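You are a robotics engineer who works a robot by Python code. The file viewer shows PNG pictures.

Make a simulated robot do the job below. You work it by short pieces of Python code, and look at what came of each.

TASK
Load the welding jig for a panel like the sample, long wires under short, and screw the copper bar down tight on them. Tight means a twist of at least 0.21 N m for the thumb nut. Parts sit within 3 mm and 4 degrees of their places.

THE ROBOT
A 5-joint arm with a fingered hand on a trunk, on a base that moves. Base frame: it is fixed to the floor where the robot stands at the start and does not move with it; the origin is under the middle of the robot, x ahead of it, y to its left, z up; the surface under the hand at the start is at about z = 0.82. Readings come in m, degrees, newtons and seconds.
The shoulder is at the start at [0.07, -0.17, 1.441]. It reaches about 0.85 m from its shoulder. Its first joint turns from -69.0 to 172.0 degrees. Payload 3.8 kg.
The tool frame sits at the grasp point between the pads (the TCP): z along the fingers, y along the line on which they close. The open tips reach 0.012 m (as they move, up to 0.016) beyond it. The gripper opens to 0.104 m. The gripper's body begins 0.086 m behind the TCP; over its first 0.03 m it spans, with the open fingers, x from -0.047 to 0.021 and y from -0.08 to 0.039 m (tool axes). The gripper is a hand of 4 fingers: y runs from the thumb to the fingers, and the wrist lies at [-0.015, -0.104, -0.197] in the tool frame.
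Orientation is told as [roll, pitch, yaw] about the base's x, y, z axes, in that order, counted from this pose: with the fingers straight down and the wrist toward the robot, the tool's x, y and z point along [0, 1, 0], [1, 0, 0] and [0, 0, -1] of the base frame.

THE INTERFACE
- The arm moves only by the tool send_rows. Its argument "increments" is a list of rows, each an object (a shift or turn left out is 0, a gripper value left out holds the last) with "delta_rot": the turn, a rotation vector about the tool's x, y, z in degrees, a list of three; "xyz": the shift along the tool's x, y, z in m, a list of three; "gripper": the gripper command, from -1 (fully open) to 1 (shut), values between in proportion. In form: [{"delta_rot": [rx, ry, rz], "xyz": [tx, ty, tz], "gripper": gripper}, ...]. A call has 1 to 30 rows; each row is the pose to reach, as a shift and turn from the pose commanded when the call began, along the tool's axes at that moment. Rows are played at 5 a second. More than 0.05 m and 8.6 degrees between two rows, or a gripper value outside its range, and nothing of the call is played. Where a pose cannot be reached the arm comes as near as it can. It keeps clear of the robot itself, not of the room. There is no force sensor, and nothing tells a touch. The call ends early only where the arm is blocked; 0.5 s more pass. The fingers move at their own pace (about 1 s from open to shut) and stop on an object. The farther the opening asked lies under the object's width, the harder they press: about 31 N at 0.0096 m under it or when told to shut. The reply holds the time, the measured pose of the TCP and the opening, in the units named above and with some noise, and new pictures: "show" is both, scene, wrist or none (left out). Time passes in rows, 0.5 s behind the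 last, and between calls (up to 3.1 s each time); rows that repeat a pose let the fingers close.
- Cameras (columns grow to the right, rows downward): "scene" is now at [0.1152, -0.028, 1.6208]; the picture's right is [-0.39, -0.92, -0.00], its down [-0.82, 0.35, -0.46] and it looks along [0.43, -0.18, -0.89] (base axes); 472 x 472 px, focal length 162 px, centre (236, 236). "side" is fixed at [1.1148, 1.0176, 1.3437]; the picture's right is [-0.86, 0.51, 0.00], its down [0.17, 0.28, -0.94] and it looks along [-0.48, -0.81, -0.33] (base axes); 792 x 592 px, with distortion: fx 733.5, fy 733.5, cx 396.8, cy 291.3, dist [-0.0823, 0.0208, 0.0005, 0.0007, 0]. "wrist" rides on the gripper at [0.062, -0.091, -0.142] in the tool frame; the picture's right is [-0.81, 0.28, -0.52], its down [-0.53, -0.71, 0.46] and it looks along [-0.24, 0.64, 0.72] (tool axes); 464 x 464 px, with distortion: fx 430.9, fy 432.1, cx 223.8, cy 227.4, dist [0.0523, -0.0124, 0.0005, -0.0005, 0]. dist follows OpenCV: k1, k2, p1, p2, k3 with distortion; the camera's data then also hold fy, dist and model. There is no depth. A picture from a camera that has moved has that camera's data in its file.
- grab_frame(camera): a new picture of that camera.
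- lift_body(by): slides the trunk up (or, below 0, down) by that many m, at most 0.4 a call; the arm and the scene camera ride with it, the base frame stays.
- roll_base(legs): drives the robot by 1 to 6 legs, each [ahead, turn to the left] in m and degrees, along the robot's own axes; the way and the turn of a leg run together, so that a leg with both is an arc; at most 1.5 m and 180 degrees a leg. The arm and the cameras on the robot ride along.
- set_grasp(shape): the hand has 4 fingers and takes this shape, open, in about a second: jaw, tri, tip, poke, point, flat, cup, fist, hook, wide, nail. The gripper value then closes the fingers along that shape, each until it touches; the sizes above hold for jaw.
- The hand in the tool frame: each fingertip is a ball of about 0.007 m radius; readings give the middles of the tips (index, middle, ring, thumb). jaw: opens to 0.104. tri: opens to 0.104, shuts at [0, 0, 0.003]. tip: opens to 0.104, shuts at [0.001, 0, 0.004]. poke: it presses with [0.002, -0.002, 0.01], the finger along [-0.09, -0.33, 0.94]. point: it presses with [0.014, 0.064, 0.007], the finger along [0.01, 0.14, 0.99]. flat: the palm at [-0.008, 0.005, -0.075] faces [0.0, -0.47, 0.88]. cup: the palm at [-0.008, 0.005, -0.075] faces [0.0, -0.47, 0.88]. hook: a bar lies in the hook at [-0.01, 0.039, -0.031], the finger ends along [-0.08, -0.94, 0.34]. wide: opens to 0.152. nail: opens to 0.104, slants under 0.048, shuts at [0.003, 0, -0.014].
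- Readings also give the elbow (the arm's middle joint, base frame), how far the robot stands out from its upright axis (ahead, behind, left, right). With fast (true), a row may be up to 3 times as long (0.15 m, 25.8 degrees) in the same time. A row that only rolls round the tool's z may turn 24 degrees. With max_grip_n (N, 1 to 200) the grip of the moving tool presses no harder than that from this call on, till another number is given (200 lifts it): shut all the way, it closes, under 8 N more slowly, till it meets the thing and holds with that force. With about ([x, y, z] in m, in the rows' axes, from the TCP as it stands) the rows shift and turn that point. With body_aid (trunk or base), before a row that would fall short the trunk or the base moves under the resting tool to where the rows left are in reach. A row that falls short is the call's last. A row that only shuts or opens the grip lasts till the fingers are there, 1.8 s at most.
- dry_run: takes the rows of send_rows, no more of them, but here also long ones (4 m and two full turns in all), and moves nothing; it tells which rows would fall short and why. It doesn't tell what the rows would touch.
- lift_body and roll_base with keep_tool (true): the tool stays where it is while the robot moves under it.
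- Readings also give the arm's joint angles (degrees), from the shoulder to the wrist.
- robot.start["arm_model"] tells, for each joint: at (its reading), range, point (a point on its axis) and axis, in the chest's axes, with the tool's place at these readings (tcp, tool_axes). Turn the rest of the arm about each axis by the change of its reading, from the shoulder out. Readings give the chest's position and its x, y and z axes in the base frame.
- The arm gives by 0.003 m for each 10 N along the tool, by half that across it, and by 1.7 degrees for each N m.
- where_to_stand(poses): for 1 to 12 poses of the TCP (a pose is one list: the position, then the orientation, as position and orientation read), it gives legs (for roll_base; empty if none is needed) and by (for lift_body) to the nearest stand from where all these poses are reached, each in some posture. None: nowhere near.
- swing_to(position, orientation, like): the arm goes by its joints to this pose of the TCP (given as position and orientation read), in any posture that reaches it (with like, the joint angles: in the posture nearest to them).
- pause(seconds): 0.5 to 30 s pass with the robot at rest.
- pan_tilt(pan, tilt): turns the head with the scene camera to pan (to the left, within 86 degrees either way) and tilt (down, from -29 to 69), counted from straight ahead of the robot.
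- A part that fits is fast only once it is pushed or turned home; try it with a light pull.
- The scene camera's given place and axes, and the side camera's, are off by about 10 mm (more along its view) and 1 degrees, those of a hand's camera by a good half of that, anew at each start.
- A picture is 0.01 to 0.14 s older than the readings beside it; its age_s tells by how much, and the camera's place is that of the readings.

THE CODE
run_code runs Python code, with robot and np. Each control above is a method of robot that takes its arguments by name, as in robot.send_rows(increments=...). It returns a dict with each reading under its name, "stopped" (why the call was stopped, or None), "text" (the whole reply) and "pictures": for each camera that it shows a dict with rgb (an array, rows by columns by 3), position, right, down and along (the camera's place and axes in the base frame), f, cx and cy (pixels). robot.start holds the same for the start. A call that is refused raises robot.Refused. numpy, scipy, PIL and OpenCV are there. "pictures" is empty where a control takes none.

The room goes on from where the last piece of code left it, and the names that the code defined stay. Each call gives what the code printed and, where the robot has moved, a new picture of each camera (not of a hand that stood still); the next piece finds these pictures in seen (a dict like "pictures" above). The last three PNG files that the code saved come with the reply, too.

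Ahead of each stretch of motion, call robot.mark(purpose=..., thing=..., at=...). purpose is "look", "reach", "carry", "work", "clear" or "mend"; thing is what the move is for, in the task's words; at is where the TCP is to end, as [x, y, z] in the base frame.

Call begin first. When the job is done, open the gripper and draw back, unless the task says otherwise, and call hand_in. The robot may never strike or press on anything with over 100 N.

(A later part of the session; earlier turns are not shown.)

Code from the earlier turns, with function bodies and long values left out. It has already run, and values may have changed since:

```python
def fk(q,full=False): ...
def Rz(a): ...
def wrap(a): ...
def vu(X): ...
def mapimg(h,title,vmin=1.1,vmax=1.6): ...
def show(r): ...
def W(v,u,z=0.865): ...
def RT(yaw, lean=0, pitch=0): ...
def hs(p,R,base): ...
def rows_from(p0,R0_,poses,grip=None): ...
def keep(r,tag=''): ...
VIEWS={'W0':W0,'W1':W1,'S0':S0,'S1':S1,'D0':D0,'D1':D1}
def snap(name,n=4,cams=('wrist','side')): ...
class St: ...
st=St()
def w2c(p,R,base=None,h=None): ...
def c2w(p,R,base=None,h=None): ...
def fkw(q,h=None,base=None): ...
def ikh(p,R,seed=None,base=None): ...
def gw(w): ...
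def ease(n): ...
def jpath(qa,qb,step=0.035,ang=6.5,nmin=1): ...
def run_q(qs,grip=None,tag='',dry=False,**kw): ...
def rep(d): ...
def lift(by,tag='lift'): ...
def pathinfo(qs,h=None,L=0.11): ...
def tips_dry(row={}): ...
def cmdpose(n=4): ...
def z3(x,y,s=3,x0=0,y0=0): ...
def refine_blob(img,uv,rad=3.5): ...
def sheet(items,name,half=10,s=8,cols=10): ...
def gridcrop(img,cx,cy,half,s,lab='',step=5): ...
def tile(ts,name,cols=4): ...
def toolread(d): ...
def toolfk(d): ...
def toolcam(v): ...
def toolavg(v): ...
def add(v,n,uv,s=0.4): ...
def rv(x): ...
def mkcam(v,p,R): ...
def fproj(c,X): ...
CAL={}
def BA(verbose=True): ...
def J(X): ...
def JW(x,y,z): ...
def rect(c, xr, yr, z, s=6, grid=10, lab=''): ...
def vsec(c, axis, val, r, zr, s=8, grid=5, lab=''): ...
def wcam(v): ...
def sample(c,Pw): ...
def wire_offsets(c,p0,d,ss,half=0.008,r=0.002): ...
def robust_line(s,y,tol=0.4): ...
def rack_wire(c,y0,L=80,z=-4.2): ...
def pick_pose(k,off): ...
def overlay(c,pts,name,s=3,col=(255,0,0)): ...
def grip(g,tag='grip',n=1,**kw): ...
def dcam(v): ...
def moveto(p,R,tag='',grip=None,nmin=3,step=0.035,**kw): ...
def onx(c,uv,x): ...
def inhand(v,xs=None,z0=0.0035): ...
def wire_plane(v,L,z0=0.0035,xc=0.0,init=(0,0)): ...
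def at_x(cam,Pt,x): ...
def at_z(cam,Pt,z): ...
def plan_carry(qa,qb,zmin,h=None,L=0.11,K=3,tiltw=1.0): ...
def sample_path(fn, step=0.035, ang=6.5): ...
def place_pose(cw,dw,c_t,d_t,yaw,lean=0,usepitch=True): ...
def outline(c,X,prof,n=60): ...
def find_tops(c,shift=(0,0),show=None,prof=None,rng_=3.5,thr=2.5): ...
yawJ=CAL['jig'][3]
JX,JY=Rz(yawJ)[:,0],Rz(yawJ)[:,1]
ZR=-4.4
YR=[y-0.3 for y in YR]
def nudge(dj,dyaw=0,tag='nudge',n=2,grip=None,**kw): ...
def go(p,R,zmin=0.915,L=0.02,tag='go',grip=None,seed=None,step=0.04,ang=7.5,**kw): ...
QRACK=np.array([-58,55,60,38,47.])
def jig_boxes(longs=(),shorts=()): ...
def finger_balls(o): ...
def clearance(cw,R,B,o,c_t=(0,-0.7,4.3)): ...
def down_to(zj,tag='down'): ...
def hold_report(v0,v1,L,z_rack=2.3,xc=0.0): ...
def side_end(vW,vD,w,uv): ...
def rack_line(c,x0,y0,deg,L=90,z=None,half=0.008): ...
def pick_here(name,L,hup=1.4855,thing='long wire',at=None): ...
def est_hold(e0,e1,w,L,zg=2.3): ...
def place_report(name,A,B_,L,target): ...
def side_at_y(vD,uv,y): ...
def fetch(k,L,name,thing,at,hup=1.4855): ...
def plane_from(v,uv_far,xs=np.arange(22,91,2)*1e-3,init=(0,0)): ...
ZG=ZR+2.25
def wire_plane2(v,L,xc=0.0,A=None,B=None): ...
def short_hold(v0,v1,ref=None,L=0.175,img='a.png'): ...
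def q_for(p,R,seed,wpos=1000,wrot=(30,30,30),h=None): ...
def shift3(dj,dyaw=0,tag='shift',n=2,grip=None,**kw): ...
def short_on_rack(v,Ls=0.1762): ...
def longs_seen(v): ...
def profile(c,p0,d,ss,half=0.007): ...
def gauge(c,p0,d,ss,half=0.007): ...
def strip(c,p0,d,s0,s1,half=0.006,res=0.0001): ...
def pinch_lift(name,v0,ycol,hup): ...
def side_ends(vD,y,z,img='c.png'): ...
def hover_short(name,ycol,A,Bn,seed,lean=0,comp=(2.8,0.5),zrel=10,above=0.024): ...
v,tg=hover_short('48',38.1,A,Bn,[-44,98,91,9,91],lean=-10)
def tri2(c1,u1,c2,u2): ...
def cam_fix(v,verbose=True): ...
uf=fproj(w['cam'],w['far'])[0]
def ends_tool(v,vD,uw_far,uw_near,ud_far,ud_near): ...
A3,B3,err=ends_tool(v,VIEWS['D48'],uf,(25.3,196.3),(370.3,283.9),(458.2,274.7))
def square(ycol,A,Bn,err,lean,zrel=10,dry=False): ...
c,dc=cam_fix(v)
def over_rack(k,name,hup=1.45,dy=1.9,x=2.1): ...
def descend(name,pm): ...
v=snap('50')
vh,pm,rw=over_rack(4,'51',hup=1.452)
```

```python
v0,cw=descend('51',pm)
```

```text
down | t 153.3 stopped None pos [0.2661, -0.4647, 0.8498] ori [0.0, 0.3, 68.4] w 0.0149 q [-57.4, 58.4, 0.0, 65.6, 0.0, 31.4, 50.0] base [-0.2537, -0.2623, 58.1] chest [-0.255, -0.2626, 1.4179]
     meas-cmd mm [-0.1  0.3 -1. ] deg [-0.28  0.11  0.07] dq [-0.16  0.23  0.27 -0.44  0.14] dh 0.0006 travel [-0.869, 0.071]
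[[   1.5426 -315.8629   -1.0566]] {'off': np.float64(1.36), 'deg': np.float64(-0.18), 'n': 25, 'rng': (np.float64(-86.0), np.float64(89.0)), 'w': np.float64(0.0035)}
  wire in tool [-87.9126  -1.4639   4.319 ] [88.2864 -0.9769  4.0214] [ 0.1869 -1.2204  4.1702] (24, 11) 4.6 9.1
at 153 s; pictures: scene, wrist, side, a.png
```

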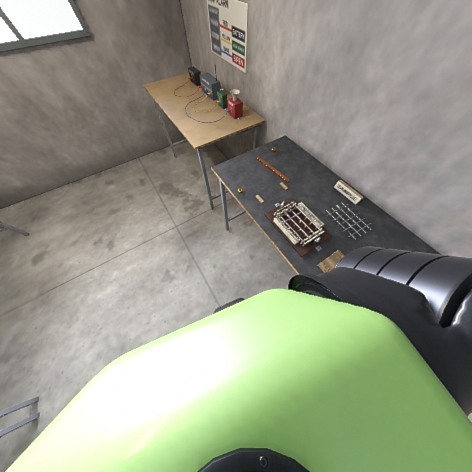

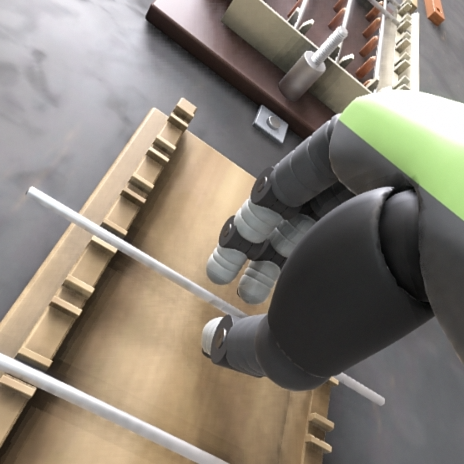

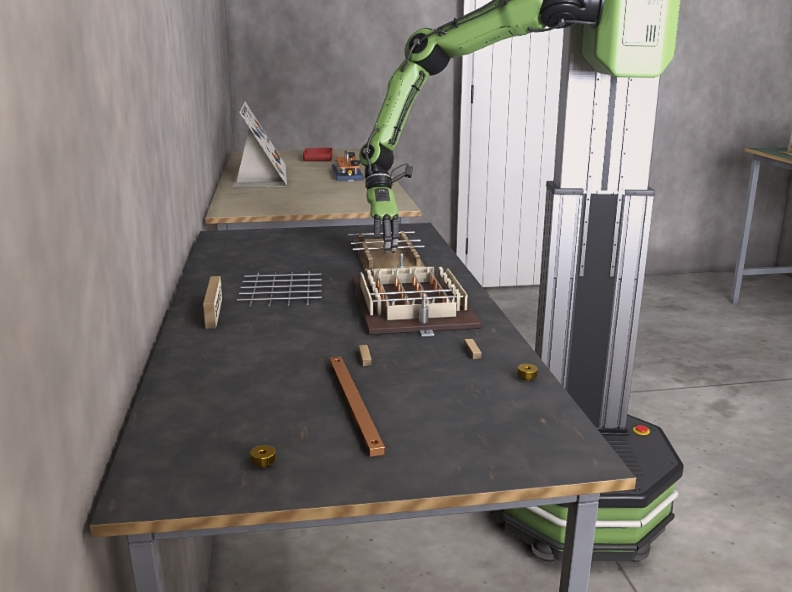

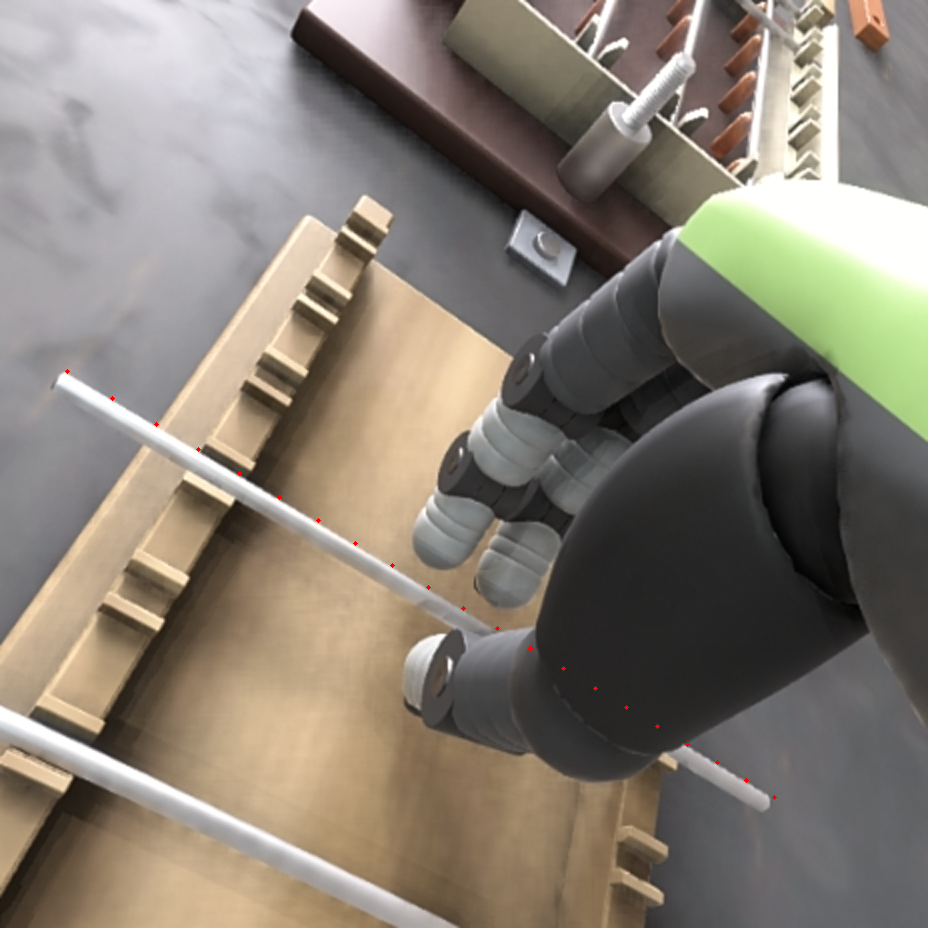

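```python
def settle(cw,tgt=(0,-0.6,3.0)):
    dt=np.array(cw)-np.array(tgt); dt[0]=0 if abs(dt[0])<1.2 else dt[0]
    if np.abs(dt).max()<0.35: return grip(1,'pinch',max_grip_n=5)
    p,R=fkw(st.q); qa=q_for(p+R@dt*1e-3,R,st.q,wrot=(15,30,30))
    pc,Rc=fk(st.q); rows=rows_from(pc,Rc,[fk(qa)],None); rows.append(dict(rows[0],gripper=1.0))
    r=robot.send_rows(increments=rows,max_grip_n=5); st.q=qa; d=keep(r,'pinch'); rep(d); return r
def pinch_lift(name,v0,cw,ycol,hup):
    a,b,w0=short_on_rack(v0); ref=(a,b)
    settle(cw)
    robot.mark(purpose='carry',thing='short wire',at=JW(0,ycol,13).tolist())
    r=lift(hup-st.h,'lift'); print(r['fingertips']); v1=snap(name+'b'); print(inhand(v1))
    ref=(a*np.array([174.8/176.2,1,1]),b*np.array([174.8/176.2,1,1]))
    ref,w,A,Bn=short_hold(v0,v1,ref)
    overlay(mkcam(v1,CAL['mp'],CAL['mR']),[[x*1e-3,0,0.0035] for x in np.linspace(-87.5,87.5,21)],'a.png',s=2)
    return v1,ref,A,Bn
v1,ref,A,Bn=pinch_lift('51',v0,cw,0,1.462)
```

```text
pinch | t 154.8 stopped None pos [0.2657, -0.4652, 0.8501] ori [-0.4, 0.3, 68.3] w 0.0 q [-57.2, 58.2, 0.0, 65.5, 0.0, 31.3, 49.7] base [-0.2537, -0.2623, 58.1] chest [-0.2546, -0.2628, 1.4179]
     meas-cmd mm [-0.3  0.4  0.5] deg [-0.56 -0.03  0.07] dq [-0.25  0.4   0.49 -0.7   0.2 ] dh 0.0006 travel [-0.869, 0.071]
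lift | t 155.9 stopped None pos [0.2677, -0.4661, 0.8913] ori [-0.3, 0.0, 68.4] w 0.0 q [-57.0, 57.9, 0.0, 65.0, 0.0, 31.9, 49.4] base [-0.2537, -0.2623, 58.1] chest [-0.2548, -0.2646, 1.4603]
     meas-cmd mm [ 1.7 -0.5 -3. ] deg [-0.24 -0.05  0.17] dq [-0.05  0.1  -0.01 -0.1  -0.1 ] dh -0.0017 travel [-0.913, 0.027]
[[0.0087, 0.0061, 0.004], [-0.0088, 0.0056, 0.0043], [-0.0265, -0.005, -0.064], [-0.0002, -0.0079, 0.0036]]
{'off': np.float64(0.91), 'deg': np.float64(-1.23), 'n': 25, 'rng': (np.float64(-89.0), np.float64(89.0)), 'w': np.float64(0.0035)}
  in hand [-87.2141  -3.133    3.7777] [87.585  -2.8686 -2.3458] (31, 11) 6.0 7.2 mid [ 0.1854 -3.0008  0.7159]
at 156 s; pictures: scene, wrist, side, c.png, a.png
```

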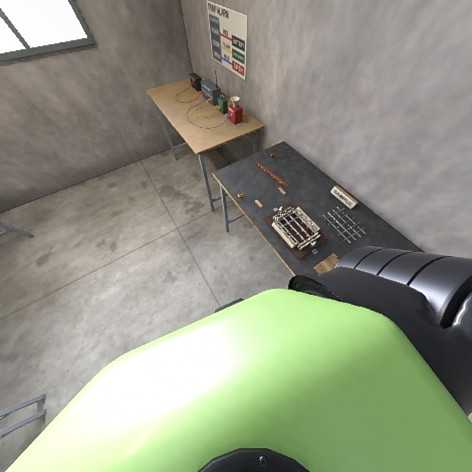

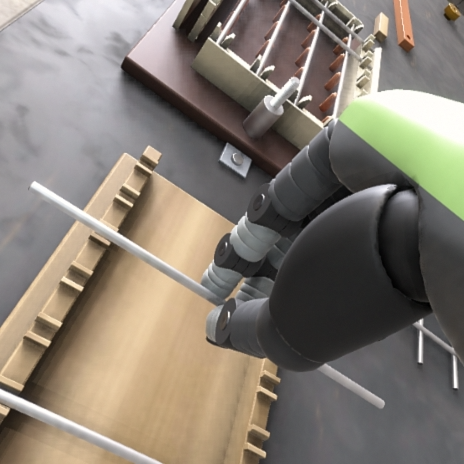

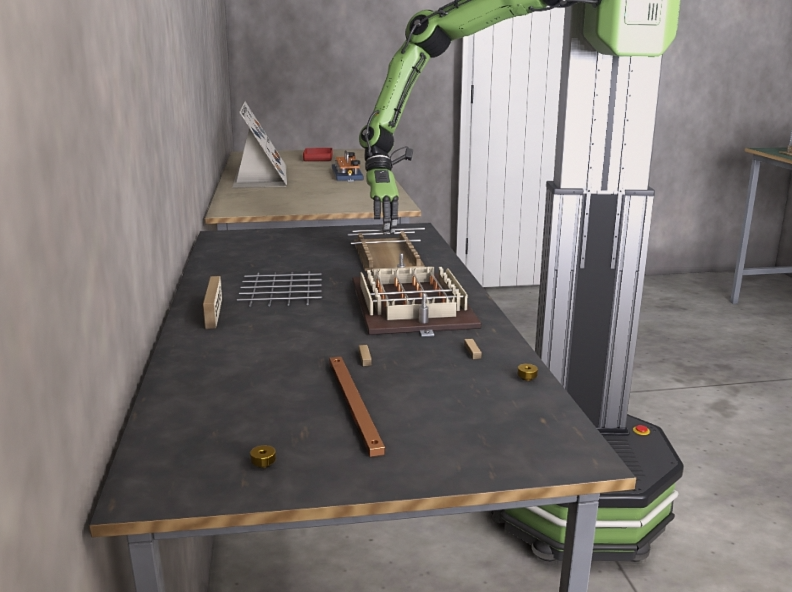

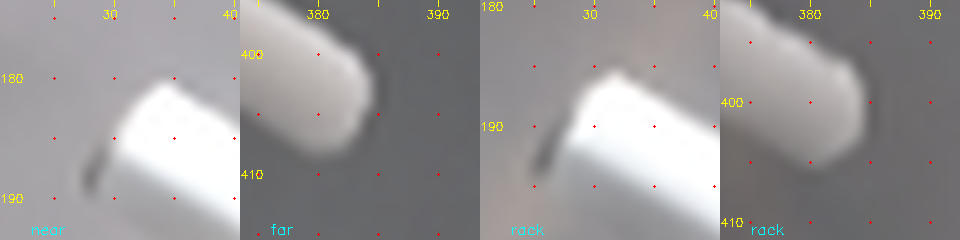

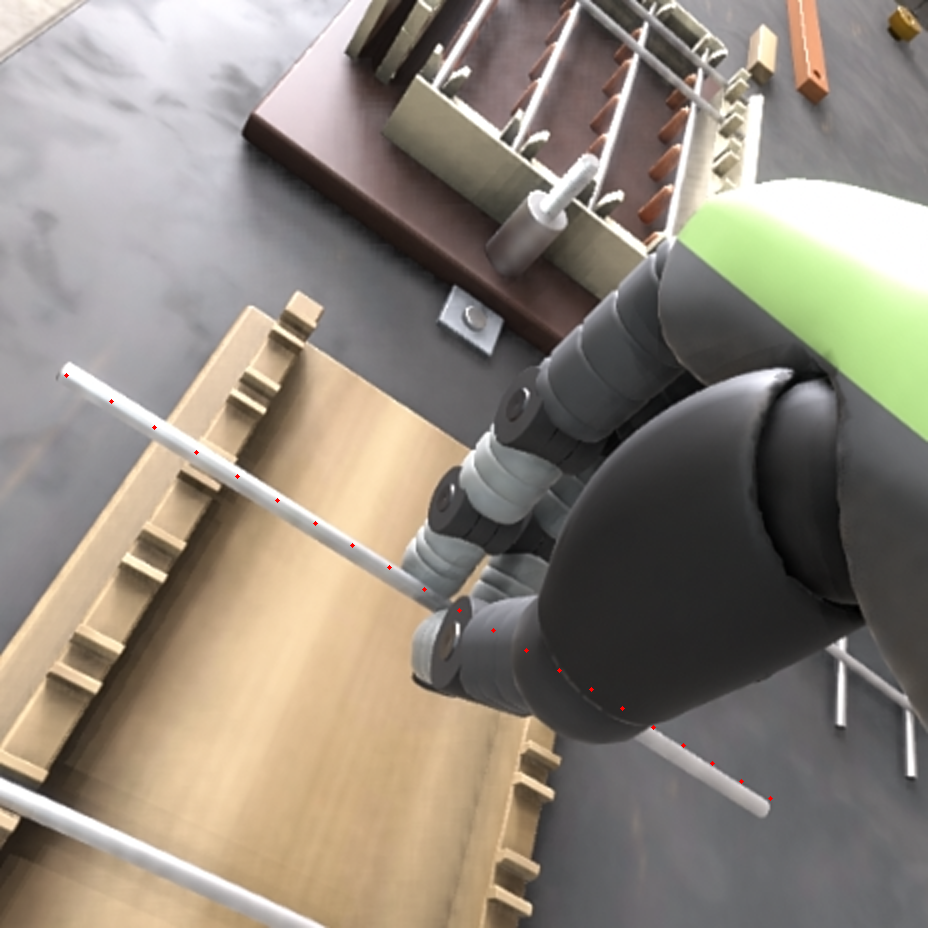

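```python
def est_ends(v1,ref,zmid=2.3):
    w=wire_plane2(v1,0.175); A=at_x(w['cam'],w['far'],ref[0][0]); M=at_z(w['cam'],w['P'](0),zmid*1e-3); d=(M-A)/np.linalg.norm(M-A); return A,A+d*0.175
A,Bn=est_ends(v1,ref); print(A*1e3,Bn*1e3)
v,tg=hover_short('52',0,A,Bn,[-46,96,90,9,90],lean=-6,comp=(2.7,0.4),zrel=10.5,above=0.027)
w=wire_plane2(v,0.175); uf=fproj(w['cam'],w['far'])[0]; un=fproj(w['cam'],w['near'])[0]; print(uf,un)
tile([gridcrop(v['rgb'],*u,10,12,k) for u,k in((uf,'far'),(un,'near'))],'c.png',2)
```

```text
[-87.2141  -3.133    3.7777] [87.7459 -0.821   0.8387]
rows 13 min z 0.9032 end [ 0.4189 -0.0125  1.0598] h 1.2668 q [-47.  93.  92.   4.  84.]
carry | t 159.0 stopped None pos [0.382, -0.1675, 1.0589] ori [-1.4, -5.8, 69.5] w 0.0 q [-47.2, 93.3, 0.0, 92.5, 0.0, 4.2, 84.2] base [-0.2537, -0.2623, 58.1] chest [-0.2554, -0.2645, 1.4631]
     meas-cmd mm [-1.7  1.  -0.9] deg [-0.31 -0.27  0.17] dq [-0.13  0.25  0.24 -0.28 -0.11] dh 0.0011 travel [-0.913, 0.027]
lower | t 161.4 stopped None pos [0.3837, -0.1681, 0.8912] ori [-1.3, -5.9, 69.5] w 0.0 q [-47.2, 93.3, 0.0, 92.3, 0.0, 4.3, 84.2] base [-0.2537, -0.2623, 58.1] chest [-0.2545, -0.2633, 1.294]
     meas-cmd mm [ 0.   0.4 -0.3] deg [-0.18 -0.21  0.18] dq [-0.13  0.25  0.04 -0.18 -0.11] dh 0.0002 travel [-0.745, 0.195]
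  tcp [[ 2.1133  2.3926 39.6018]] tracked [[ 2.901   2.1275 40.0064]] ends [[89.4297  0.9509 37.5626]] [[-85.5669   0.3671  36.6338]]
   {'off': np.float64(1.2), 'deg': np.float64(-0.07), 'n': 24, 'rng': (np.float64(-86.0), np.float64(89.0)), 'w': np.float64(0.0041)} [(-57.15, -1.15, 29, [-1.0, 0.0, -0.02]), (-19.05, -1.1, 29, [-0.97, 0.0, -0.25]), (19.05, -1.35, 13, [-0.9, -0.0, -0.44]), (57.15, -2.1, 8, [-0.81, -0.0, -0.58])]
  expected side px [[367.9, 273.6], [454.5, 270.1]]
[383.2255 401.4376] [ 23.686  185.3522]
at 161 s; pictures: scene, wrist, side, a.png, b.png, c.png
```

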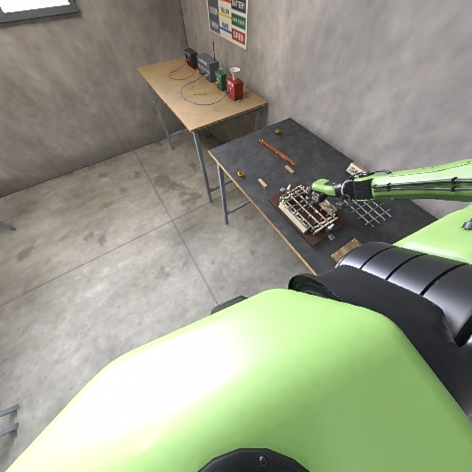

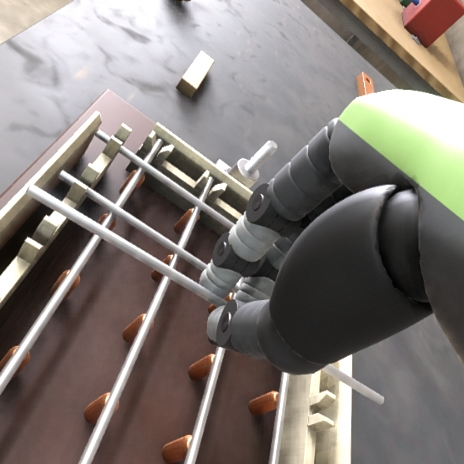

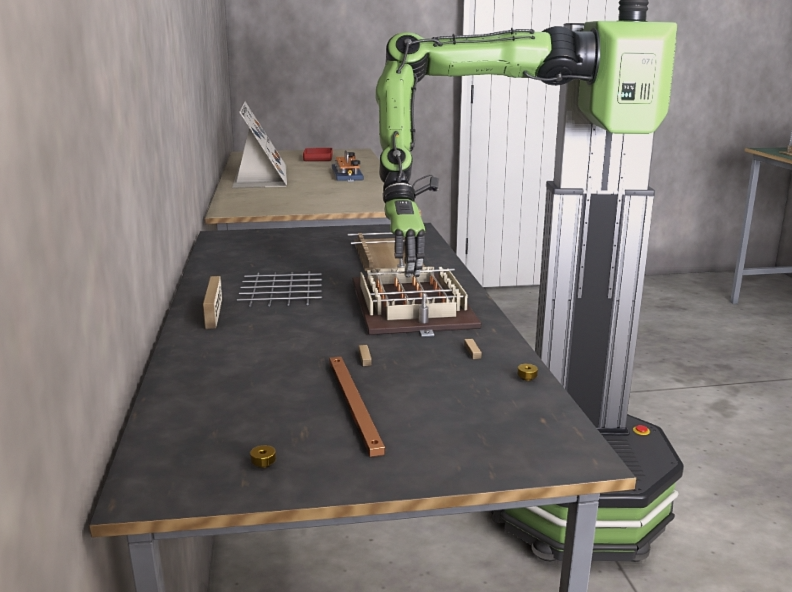

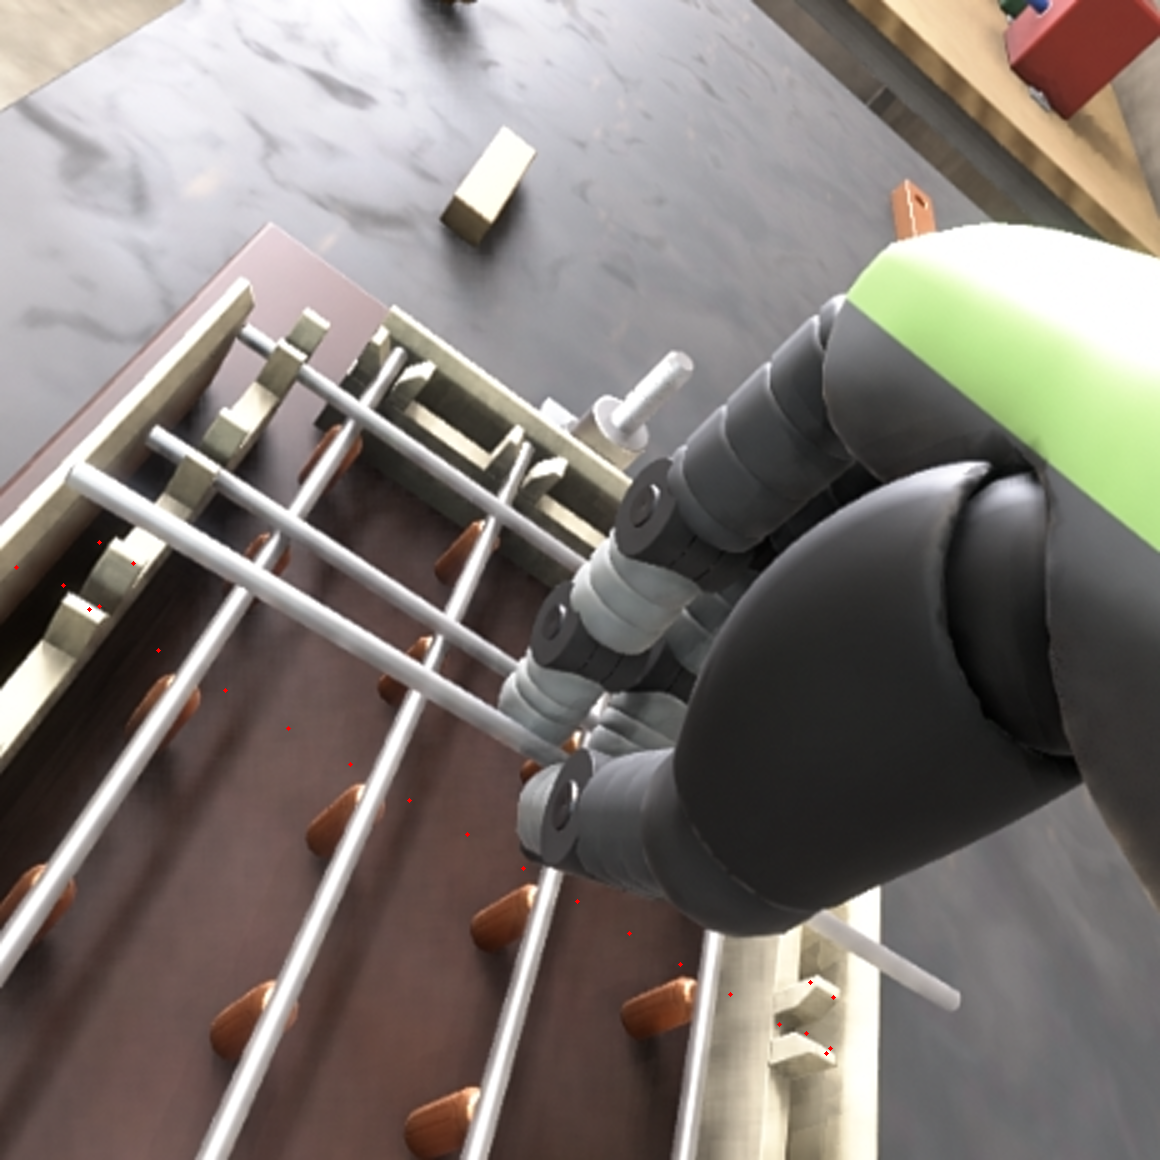

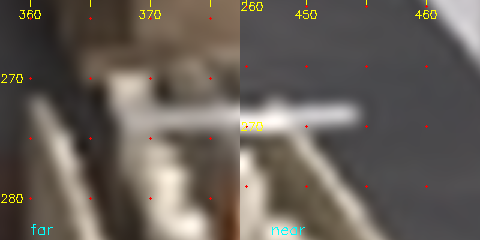

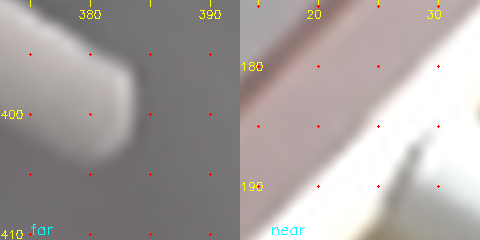

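```python
A3,B3,err=ends_tool(v,VIEWS['D52'],uf,(27.8,189.0),(367.5,273.3),(454.4,269.0)); print(Rz(yawJ).T@err*1e3)
c,_=cam_fix(v)
for y in(76.2,38.1):
    o=[k for k in wire_offsets(c,JW(0,y,6),JX,np.arange(-84,0,3)*1e-3,half=0.005) if k[2]>1.5]; print(y,[(round(k[0]*1e3),round(k[1]*1e3,1)) for k in o])
```

```text
cam shift x,z [-1.07 -1.3 ]
  end [[88.6463  3.0135 36.0674]] [0.11, 0.11] [-87.5307  -1.1067   4.1938]
  end [[-87.1893  -2.5344  35.8048]] [0.6, 0.6] [88.3257 -3.6498  0.0652]
[-1.862   0.2651 -1.7003]
  cam shift x,z [-1.07 -1.3 ]
76.2 [(-84, np.float64(0.4)), (-81, np.float64(1.3)), (-78, np.float64(1.2)), (-75, np.float64(0.8)), (-72, np.float64(1.3)), (-69, np.float64(0.4)), (-66, np.float64(0.4)), (-63, np.float64(-0.3)), (-60, np.float64(0.2)), (-57, np.float64(0.3)), (-54, np.float64(-0.3)), (-51, np.float64(-0.3)), (-48, np.float64(-0.3)), (-45, np.float64(-0.3)), (-42, np.float64(-0.3)), (-39, np.float64(-0.4)), (-36, np.float64(-0.3)), (-33, np.float64(-0.3)), (-30, np.float64(-0.3)), (-27, np.float64(-0.3)), (-24, np.float64(-0.3)), (-21, np.float64(0.3)), (-18, np.float64(-0.3)), (-15, np.float64(-0.3)), (-12, np.float64(-0.3)), (-9, np.float64(-0.4)), (-6, np.float64(-0.3)), (-3, np.float64(-0.3))]
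38.1 [(-84, np.float64(-0.3)), (-81, np.float64(0.4)), (-78, np.float64(-0.2)), (-75, np.float64(0.4)), (-72, np.float64(-0.3)), (-69, np.float64(-0.3)), (-66, np.float64(-0.2)), (-63, np.float64(0.3)), (-60, np.float64(0.3)), (-57, np.float64(0.2)), (-54, np.float64(0.2)), (-51, np.float64(0.2)), (-48, np.float64(-0.2)), (-45, np.float64(-0.2)), (-42, np.float64(-0.2)), (-39, np.float64(-0.3)), (-36, np.float64(-0.3)), (-33, np.float64(-0.3)), (-30, np.float64(-0.3)), (-27, np.float64(-0.3)), (-24, np.float64(-0.2)), (-21, np.float64(0.4)), (-18, np.float64(0.2)), (-15, np.float64(-0.3)), (-12, np.float64(-0.3)), (-9, np.float64(-0.3)), (-6, np.float64(-0.4)), (-3, np.float64(1.8))]
at 161 s; pictures: none, as the robot has not moved
```

```python
lift(-0.0243,'lower')
v=snap('53'); c,dc=cam_fix(v); overlay(c,tg,'a.png',s=2); side_ends(VIEWS['D53'],0,11.5,'b.png'); print(inhand(v))
```

```text
lower | t 162.4 stopped None pos [0.3826, -0.1683, 0.8657] ori [-1.3, -5.9, 69.5] w 0.0 q [-47.2, 93.3, 0.0, 92.4, 0.0, 4.2, 84.2] base [-0.2537, -0.2623, 58.1] chest [-0.2555, -0.2641, 1.2686]
     meas-cmd mm [-1.1  0.2 -1.5] deg [-0.18 -0.21  0.18] dq [-0.13  0.25  0.14 -0.28 -0.11] dh -0.0009 travel [-0.721, 0.219]
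  cam shift x,z [-0.88 -0.29]
  expected side px [[368.0, 284.6], [454.2, 280.9]]
{'off': np.float64(1.25), 'deg': np.float64(0.26), 'n': 23, 'rng': (np.float64(-77.0), np.float64(89.0)), 'w': np.float64(0.004)}
at 162 s; pictures: scene, wrist, side, a.png, b.png
```

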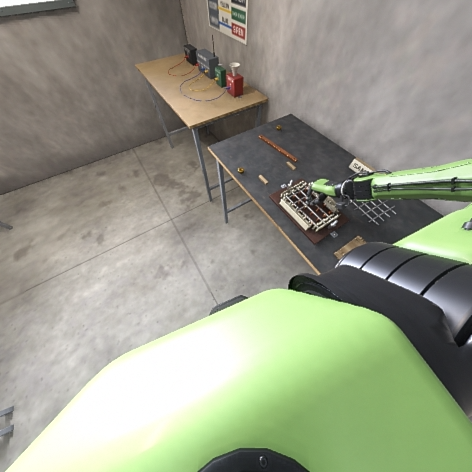

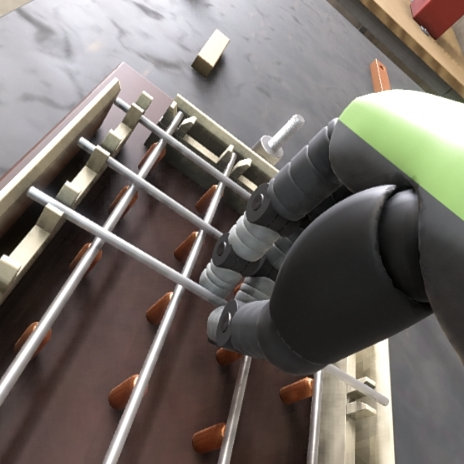

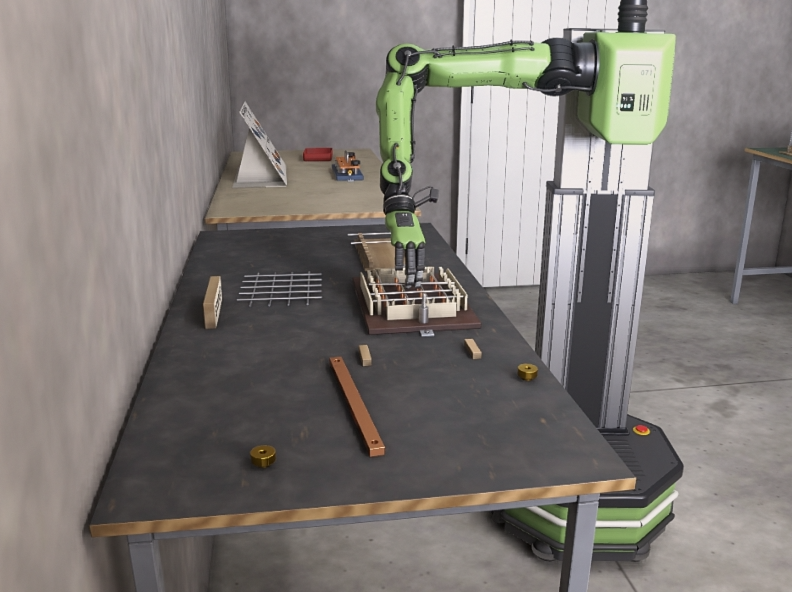

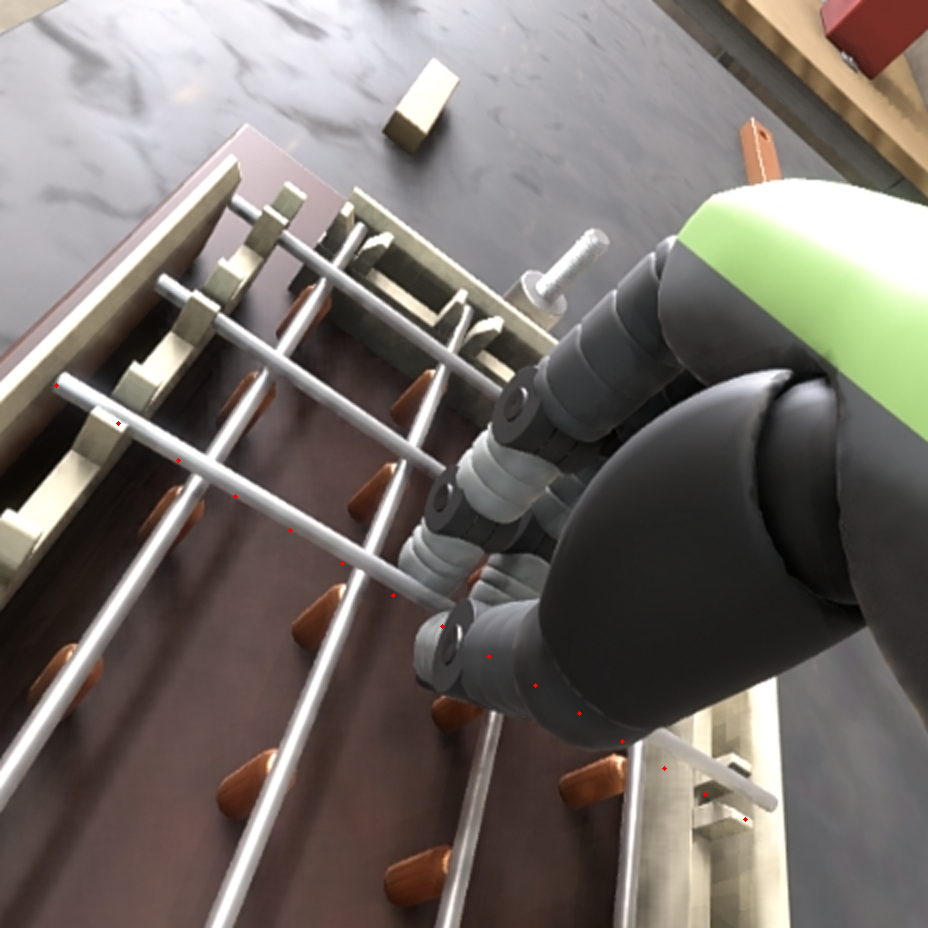

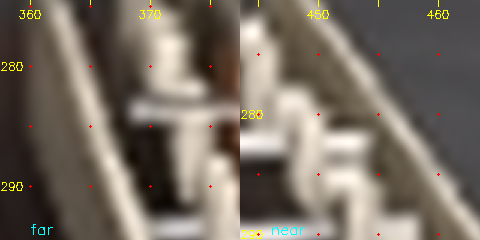

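```python
robot.mark(purpose='clear',thing='short wire',at=JW(0,0,180).tolist())
grip(gw(0.009),'release'); v=snap('54'); overlay(cam_fix(v)[0],tg,'a.png',s=2); side_ends(VIEWS['D54'],0,6,'b.png')
```

```text
release | t 163.9 stopped None pos [0.383, -0.1685, 0.8654] ori [-1.3, -5.9, 69.5] w 0.0063 q [-47.1, 93.2, 0.0, 92.4, 0.0, 4.2, 84.2] base [-0.2537, -0.2623, 58.1] chest [-0.255, -0.2641, 1.2686]
     meas-cmd mm [-0.7  0.  -1.8] deg [-0.18 -0.21  0.18] dq [-0.03  0.15  0.14 -0.28 -0.11] dh -0.0009 travel [-0.721, 0.219]
     tips [0.0093, 0.0116, 0.0047] [0.0001, -0.0116, 0.0035]
  cam shift x,z [-0.97  0.02]
  expected side px [[368.0, 287.3], [454.1, 283.5]]
at 164 s; pictures: scene, wrist, side, a.png, b.png
```

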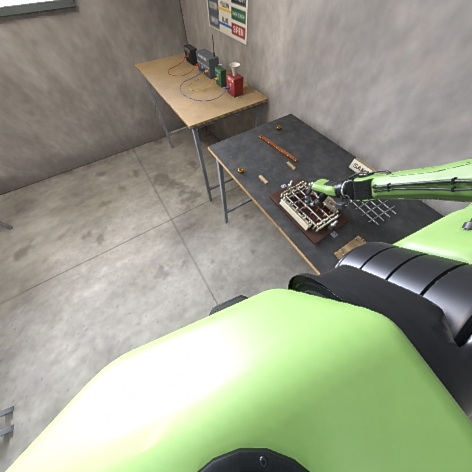

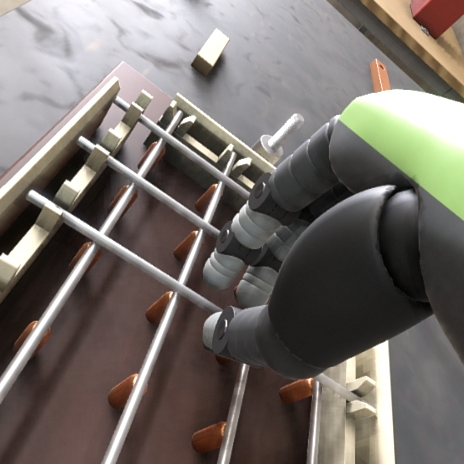

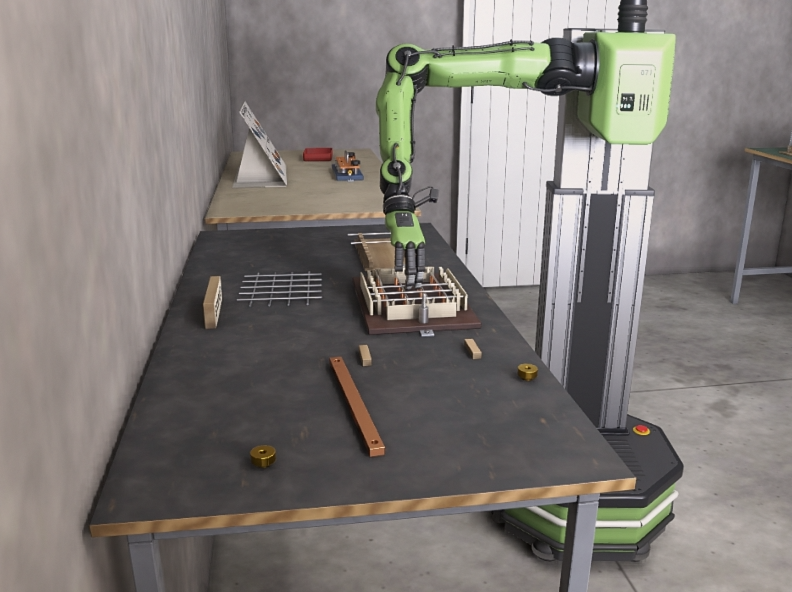

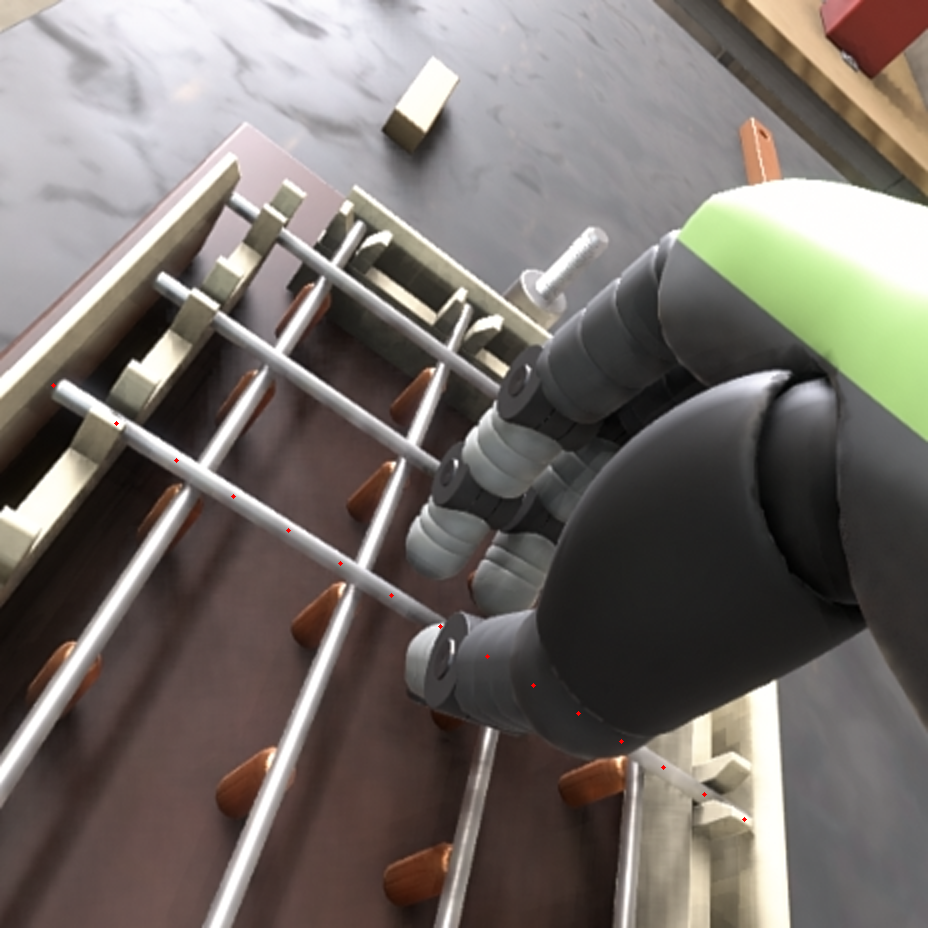

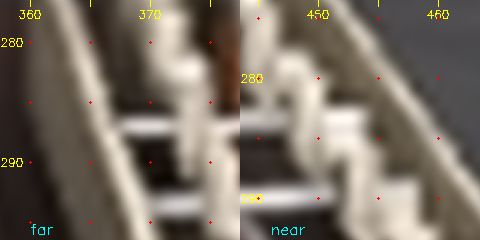

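```python
def descend(name,pm):
    zt=J(fkw(st.q)[0])[0,2]; z=0.7*pm[2]+0.3*(zt-1.5)
    lift((-2.7-z)*1e-3,'down'); v0=snap(name+'a'); i0=inhand(v0); print(J(toolavg(v0)[0]),i0); a,b,w=short_on_rack(v0); print('  wire in tool',a*1e3,b*1e3,(a+b)*500,w['n'],w['far_s'],w['near_s'])
    overlay(mkcam(v0,CAL['mp'],CAL['mR']),[[x*1e-3,0,0.0022] for x in np.linspace(-87.5,87.5,21)],'a.png',s=2)
    return v0,(a+b)*500
vh,pm,rw=over_rack(6,'55',hup=1.456,dy=1.2,x=1.8)
if abs(rw[0]-pm[1]+1.4)<2.0 and abs(pm[0]-0.6)<2.5: v0,cw=descend('55',pm)
```

```text
rise | t 166.6 stopped None pos [0.3832, -0.169, 1.0517] ori [-1.2, -5.8, 69.5] w 0.0064 q [-47.2, 93.1, 0.0, 92.3, 0.0, 4.3, 84.1] base [-0.2537, -0.2623, 58.1] chest [-0.2551, -0.2643, 1.4543]
     meas-cmd mm [-0.5 -0.5 -2.1] deg [-0.24 -0.08  0.19] dq [-0.13  0.05  0.04 -0.18 -0.21] dh -0.0017 travel [-0.907, 0.033]
rows 15 min z 0.8854 end [ 0.4213 -0.3857  0.8854] h 1.42 q [-58.  55.  57.  40.  46.]
over6 | t 170.1 stopped None pos [0.2479, -0.5162, 0.8857] ori [0.0, -0.2, 68.3] w 0.0103 q [-57.6, 54.7, 0.0, 56.8, 0.0, 40.7, 46.4] base [-0.2537, -0.2623, 58.1] chest [-0.2558, -0.2649, 1.4554]
     meas-cmd mm [ 1.8 -0.8  0.3] deg [ 0.19 -0.07 -0.03] dq [ 0.2   0.19 -0.54  0.56  0.23] dh -0.0006 travel [-0.907, 0.033]
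  tcp [   3.075  -371.2296   34.4962] tracked [[   1.8   -371.1     33.864]] wire [-372.67   -0.11   26.  ] wire-tcp -1.44
down | t 171.2 stopped None pos [0.247, -0.5153, 0.8502] ori [0.0, -0.1, 68.3] w 0.0103 q [-57.7, 54.7, 0.0, 56.9, 0.0, 40.6, 46.3] base [-0.2537, -0.2623, 58.1] chest [-0.2549, -0.2635, 1.4189]
     meas-cmd mm [0.9 0.1 1.4] deg [ 0.09 -0.04 -0.03] dq [ 0.1   0.19 -0.44  0.46  0.13] dh -0.0005 travel [-0.871, 0.069]
[[   2.9688 -370.8048   -1.6259]] {'off': np.float64(0.72), 'deg': np.float64(0.03), 'n': 27, 'rng': (np.float64(-86.0), np.float64(89.0)), 'w': np.float64(0.0035)}
  wire in tool [-86.0603  -0.7368   3.6448] [90.1396 -0.8522  3.6142] [ 2.0396 -0.7945  3.6295] (25, 11) 5.1 7.8
at 171 s; pictures: scene, wrist, side, a.png
```

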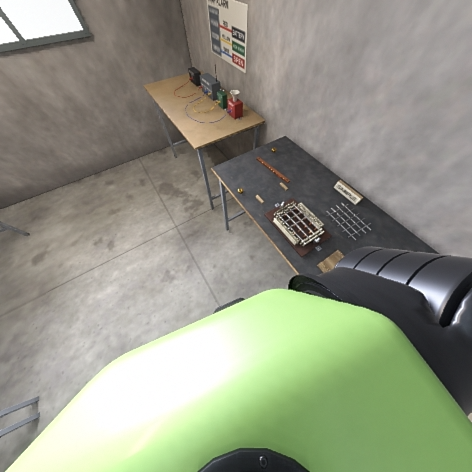

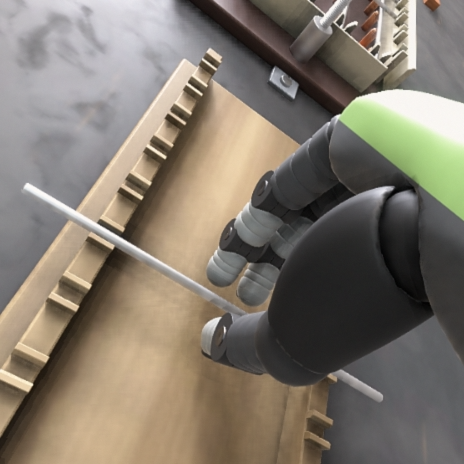

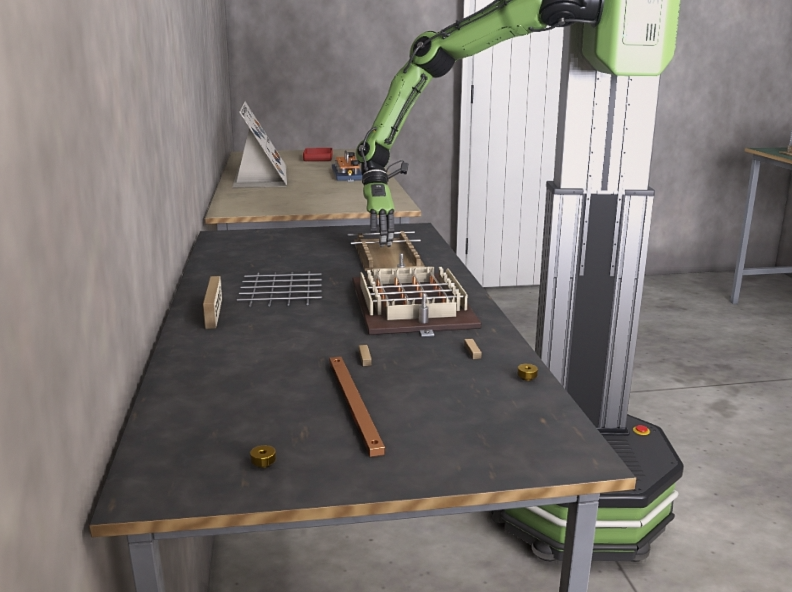

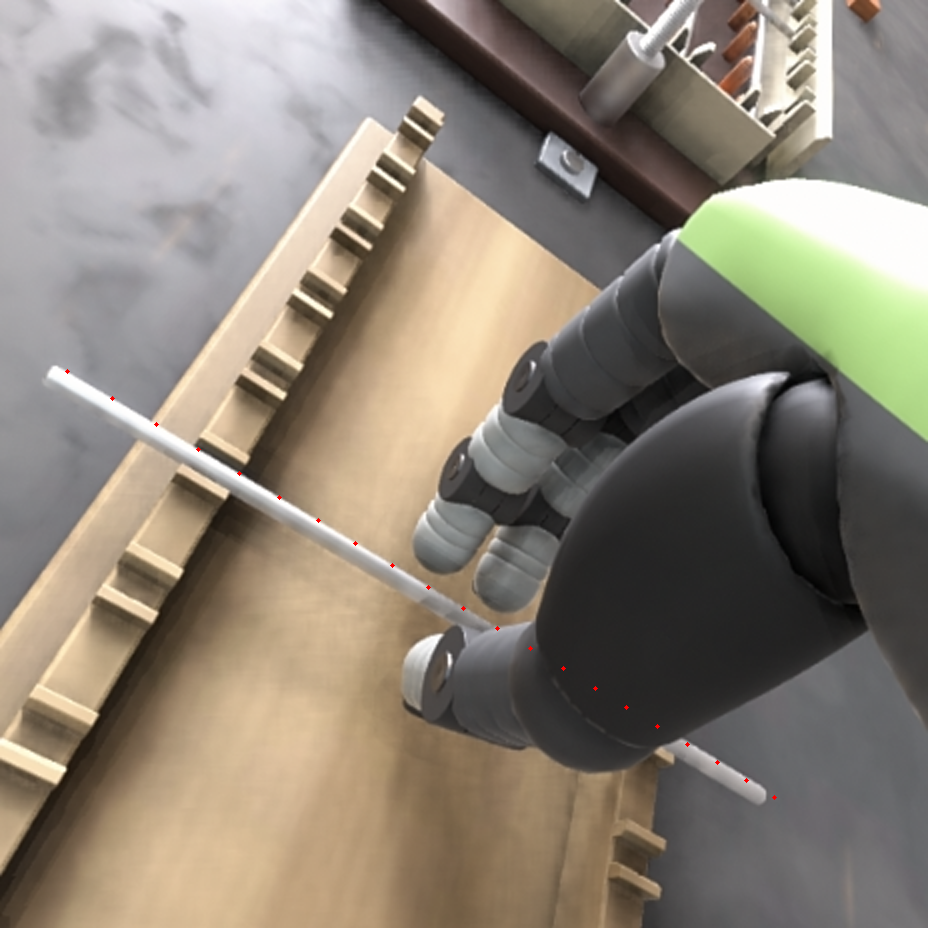

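```python
def pinch_lift(name,v0,cw,ycol,hup):
    a,b,w0=short_on_rack(v0); dx=cw[0]*1e-3*(abs(cw[0])>=1.2); m=(a+b)/2
    ref=tuple(np.array([m[0]-dx+s*0.0874,e[1],e[2]]) for s,e in((-1,a),(1,b)))
    settle(cw)
    robot.mark(purpose='carry',thing='short wire',at=JW(0,ycol,13).tolist())
    r=lift(hup-st.h,'lift'); print(r['fingertips']); v1=snap(name+'b'); print(inhand(v1))
    ref,w,A,Bn=short_hold(v0,v1,ref)
    overlay(mkcam(v1,CAL['mp'],CAL['mR']),[[x*1e-3,0,0.0035] for x in np.linspace(-87.5,87.5,21)],'a.png',s=2)
    A,Bn=est_ends(v1,ref); print('  est',A*1e3,Bn*1e3)
    return v1,ref,A,Bn
v1,ref,A,Bn=pinch_lift('55',v0,cw,-38.1,1.462)
```

```text
pinch | t 172.2 stopped None pos [0.2456, -0.5151, 0.8483] ori [0.0, -0.1, 68.3] w 0.0002 q [-57.7, 54.5, 0.0, 57.2, 0.0, 40.3, 46.2] base [-0.2537, -0.2623, 58.1] chest [-0.2545, -0.2637, 1.4189]
     meas-cmd mm [ 1.5 -0.2  0.1] deg [ 0.11 -0.14 -0.09] dq [ 0.25  0.08 -0.5   0.39  0.13] dh -0.0005 travel [-0.871, 0.069]
lift | t 173.3 stopped None pos [0.2452, -0.5153, 0.8912] ori [0.1, 0.0, 68.4] w 0.0002 q [-57.8, 54.5, 0.0, 57.2, 0.0, 40.4, 46.2] base [-0.2537, -0.2623, 58.1] chest [-0.2542, -0.2631, 1.4615]
     meas-cmd mm [ 1.1 -0.4  0.4] deg [ 0.05 -0.01  0.01] dq [ 0.15  0.08 -0.5   0.49  0.13] dh -0.0005 travel [-0.913, 0.027]
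[[0.0092, 0.0061, 0.0033], [-0.0084, 0.0068, 0.0031], [-0.0245, -0.0054, -0.0641], [0.0001, -0.0076, 0.0031]]
{'off': np.float64(-0.99), 'deg': np.float64(0.87), 'n': 23, 'rng': (np.float64(-89.0), np.float64(83.0)), 'w': np.float64(0.0035)}
  in hand [-87.4      0.379   -0.2001] [87.4    -4.828  -3.2118] (26, 11) 4.4 8.8 mid [ 0.     -2.2245 -1.7059]
  est [-87.4      0.379   -0.2001] [87.5289  0.2845  4.7865]
at 173 s; pictures: scene, wrist, side, c.png, a.png
```

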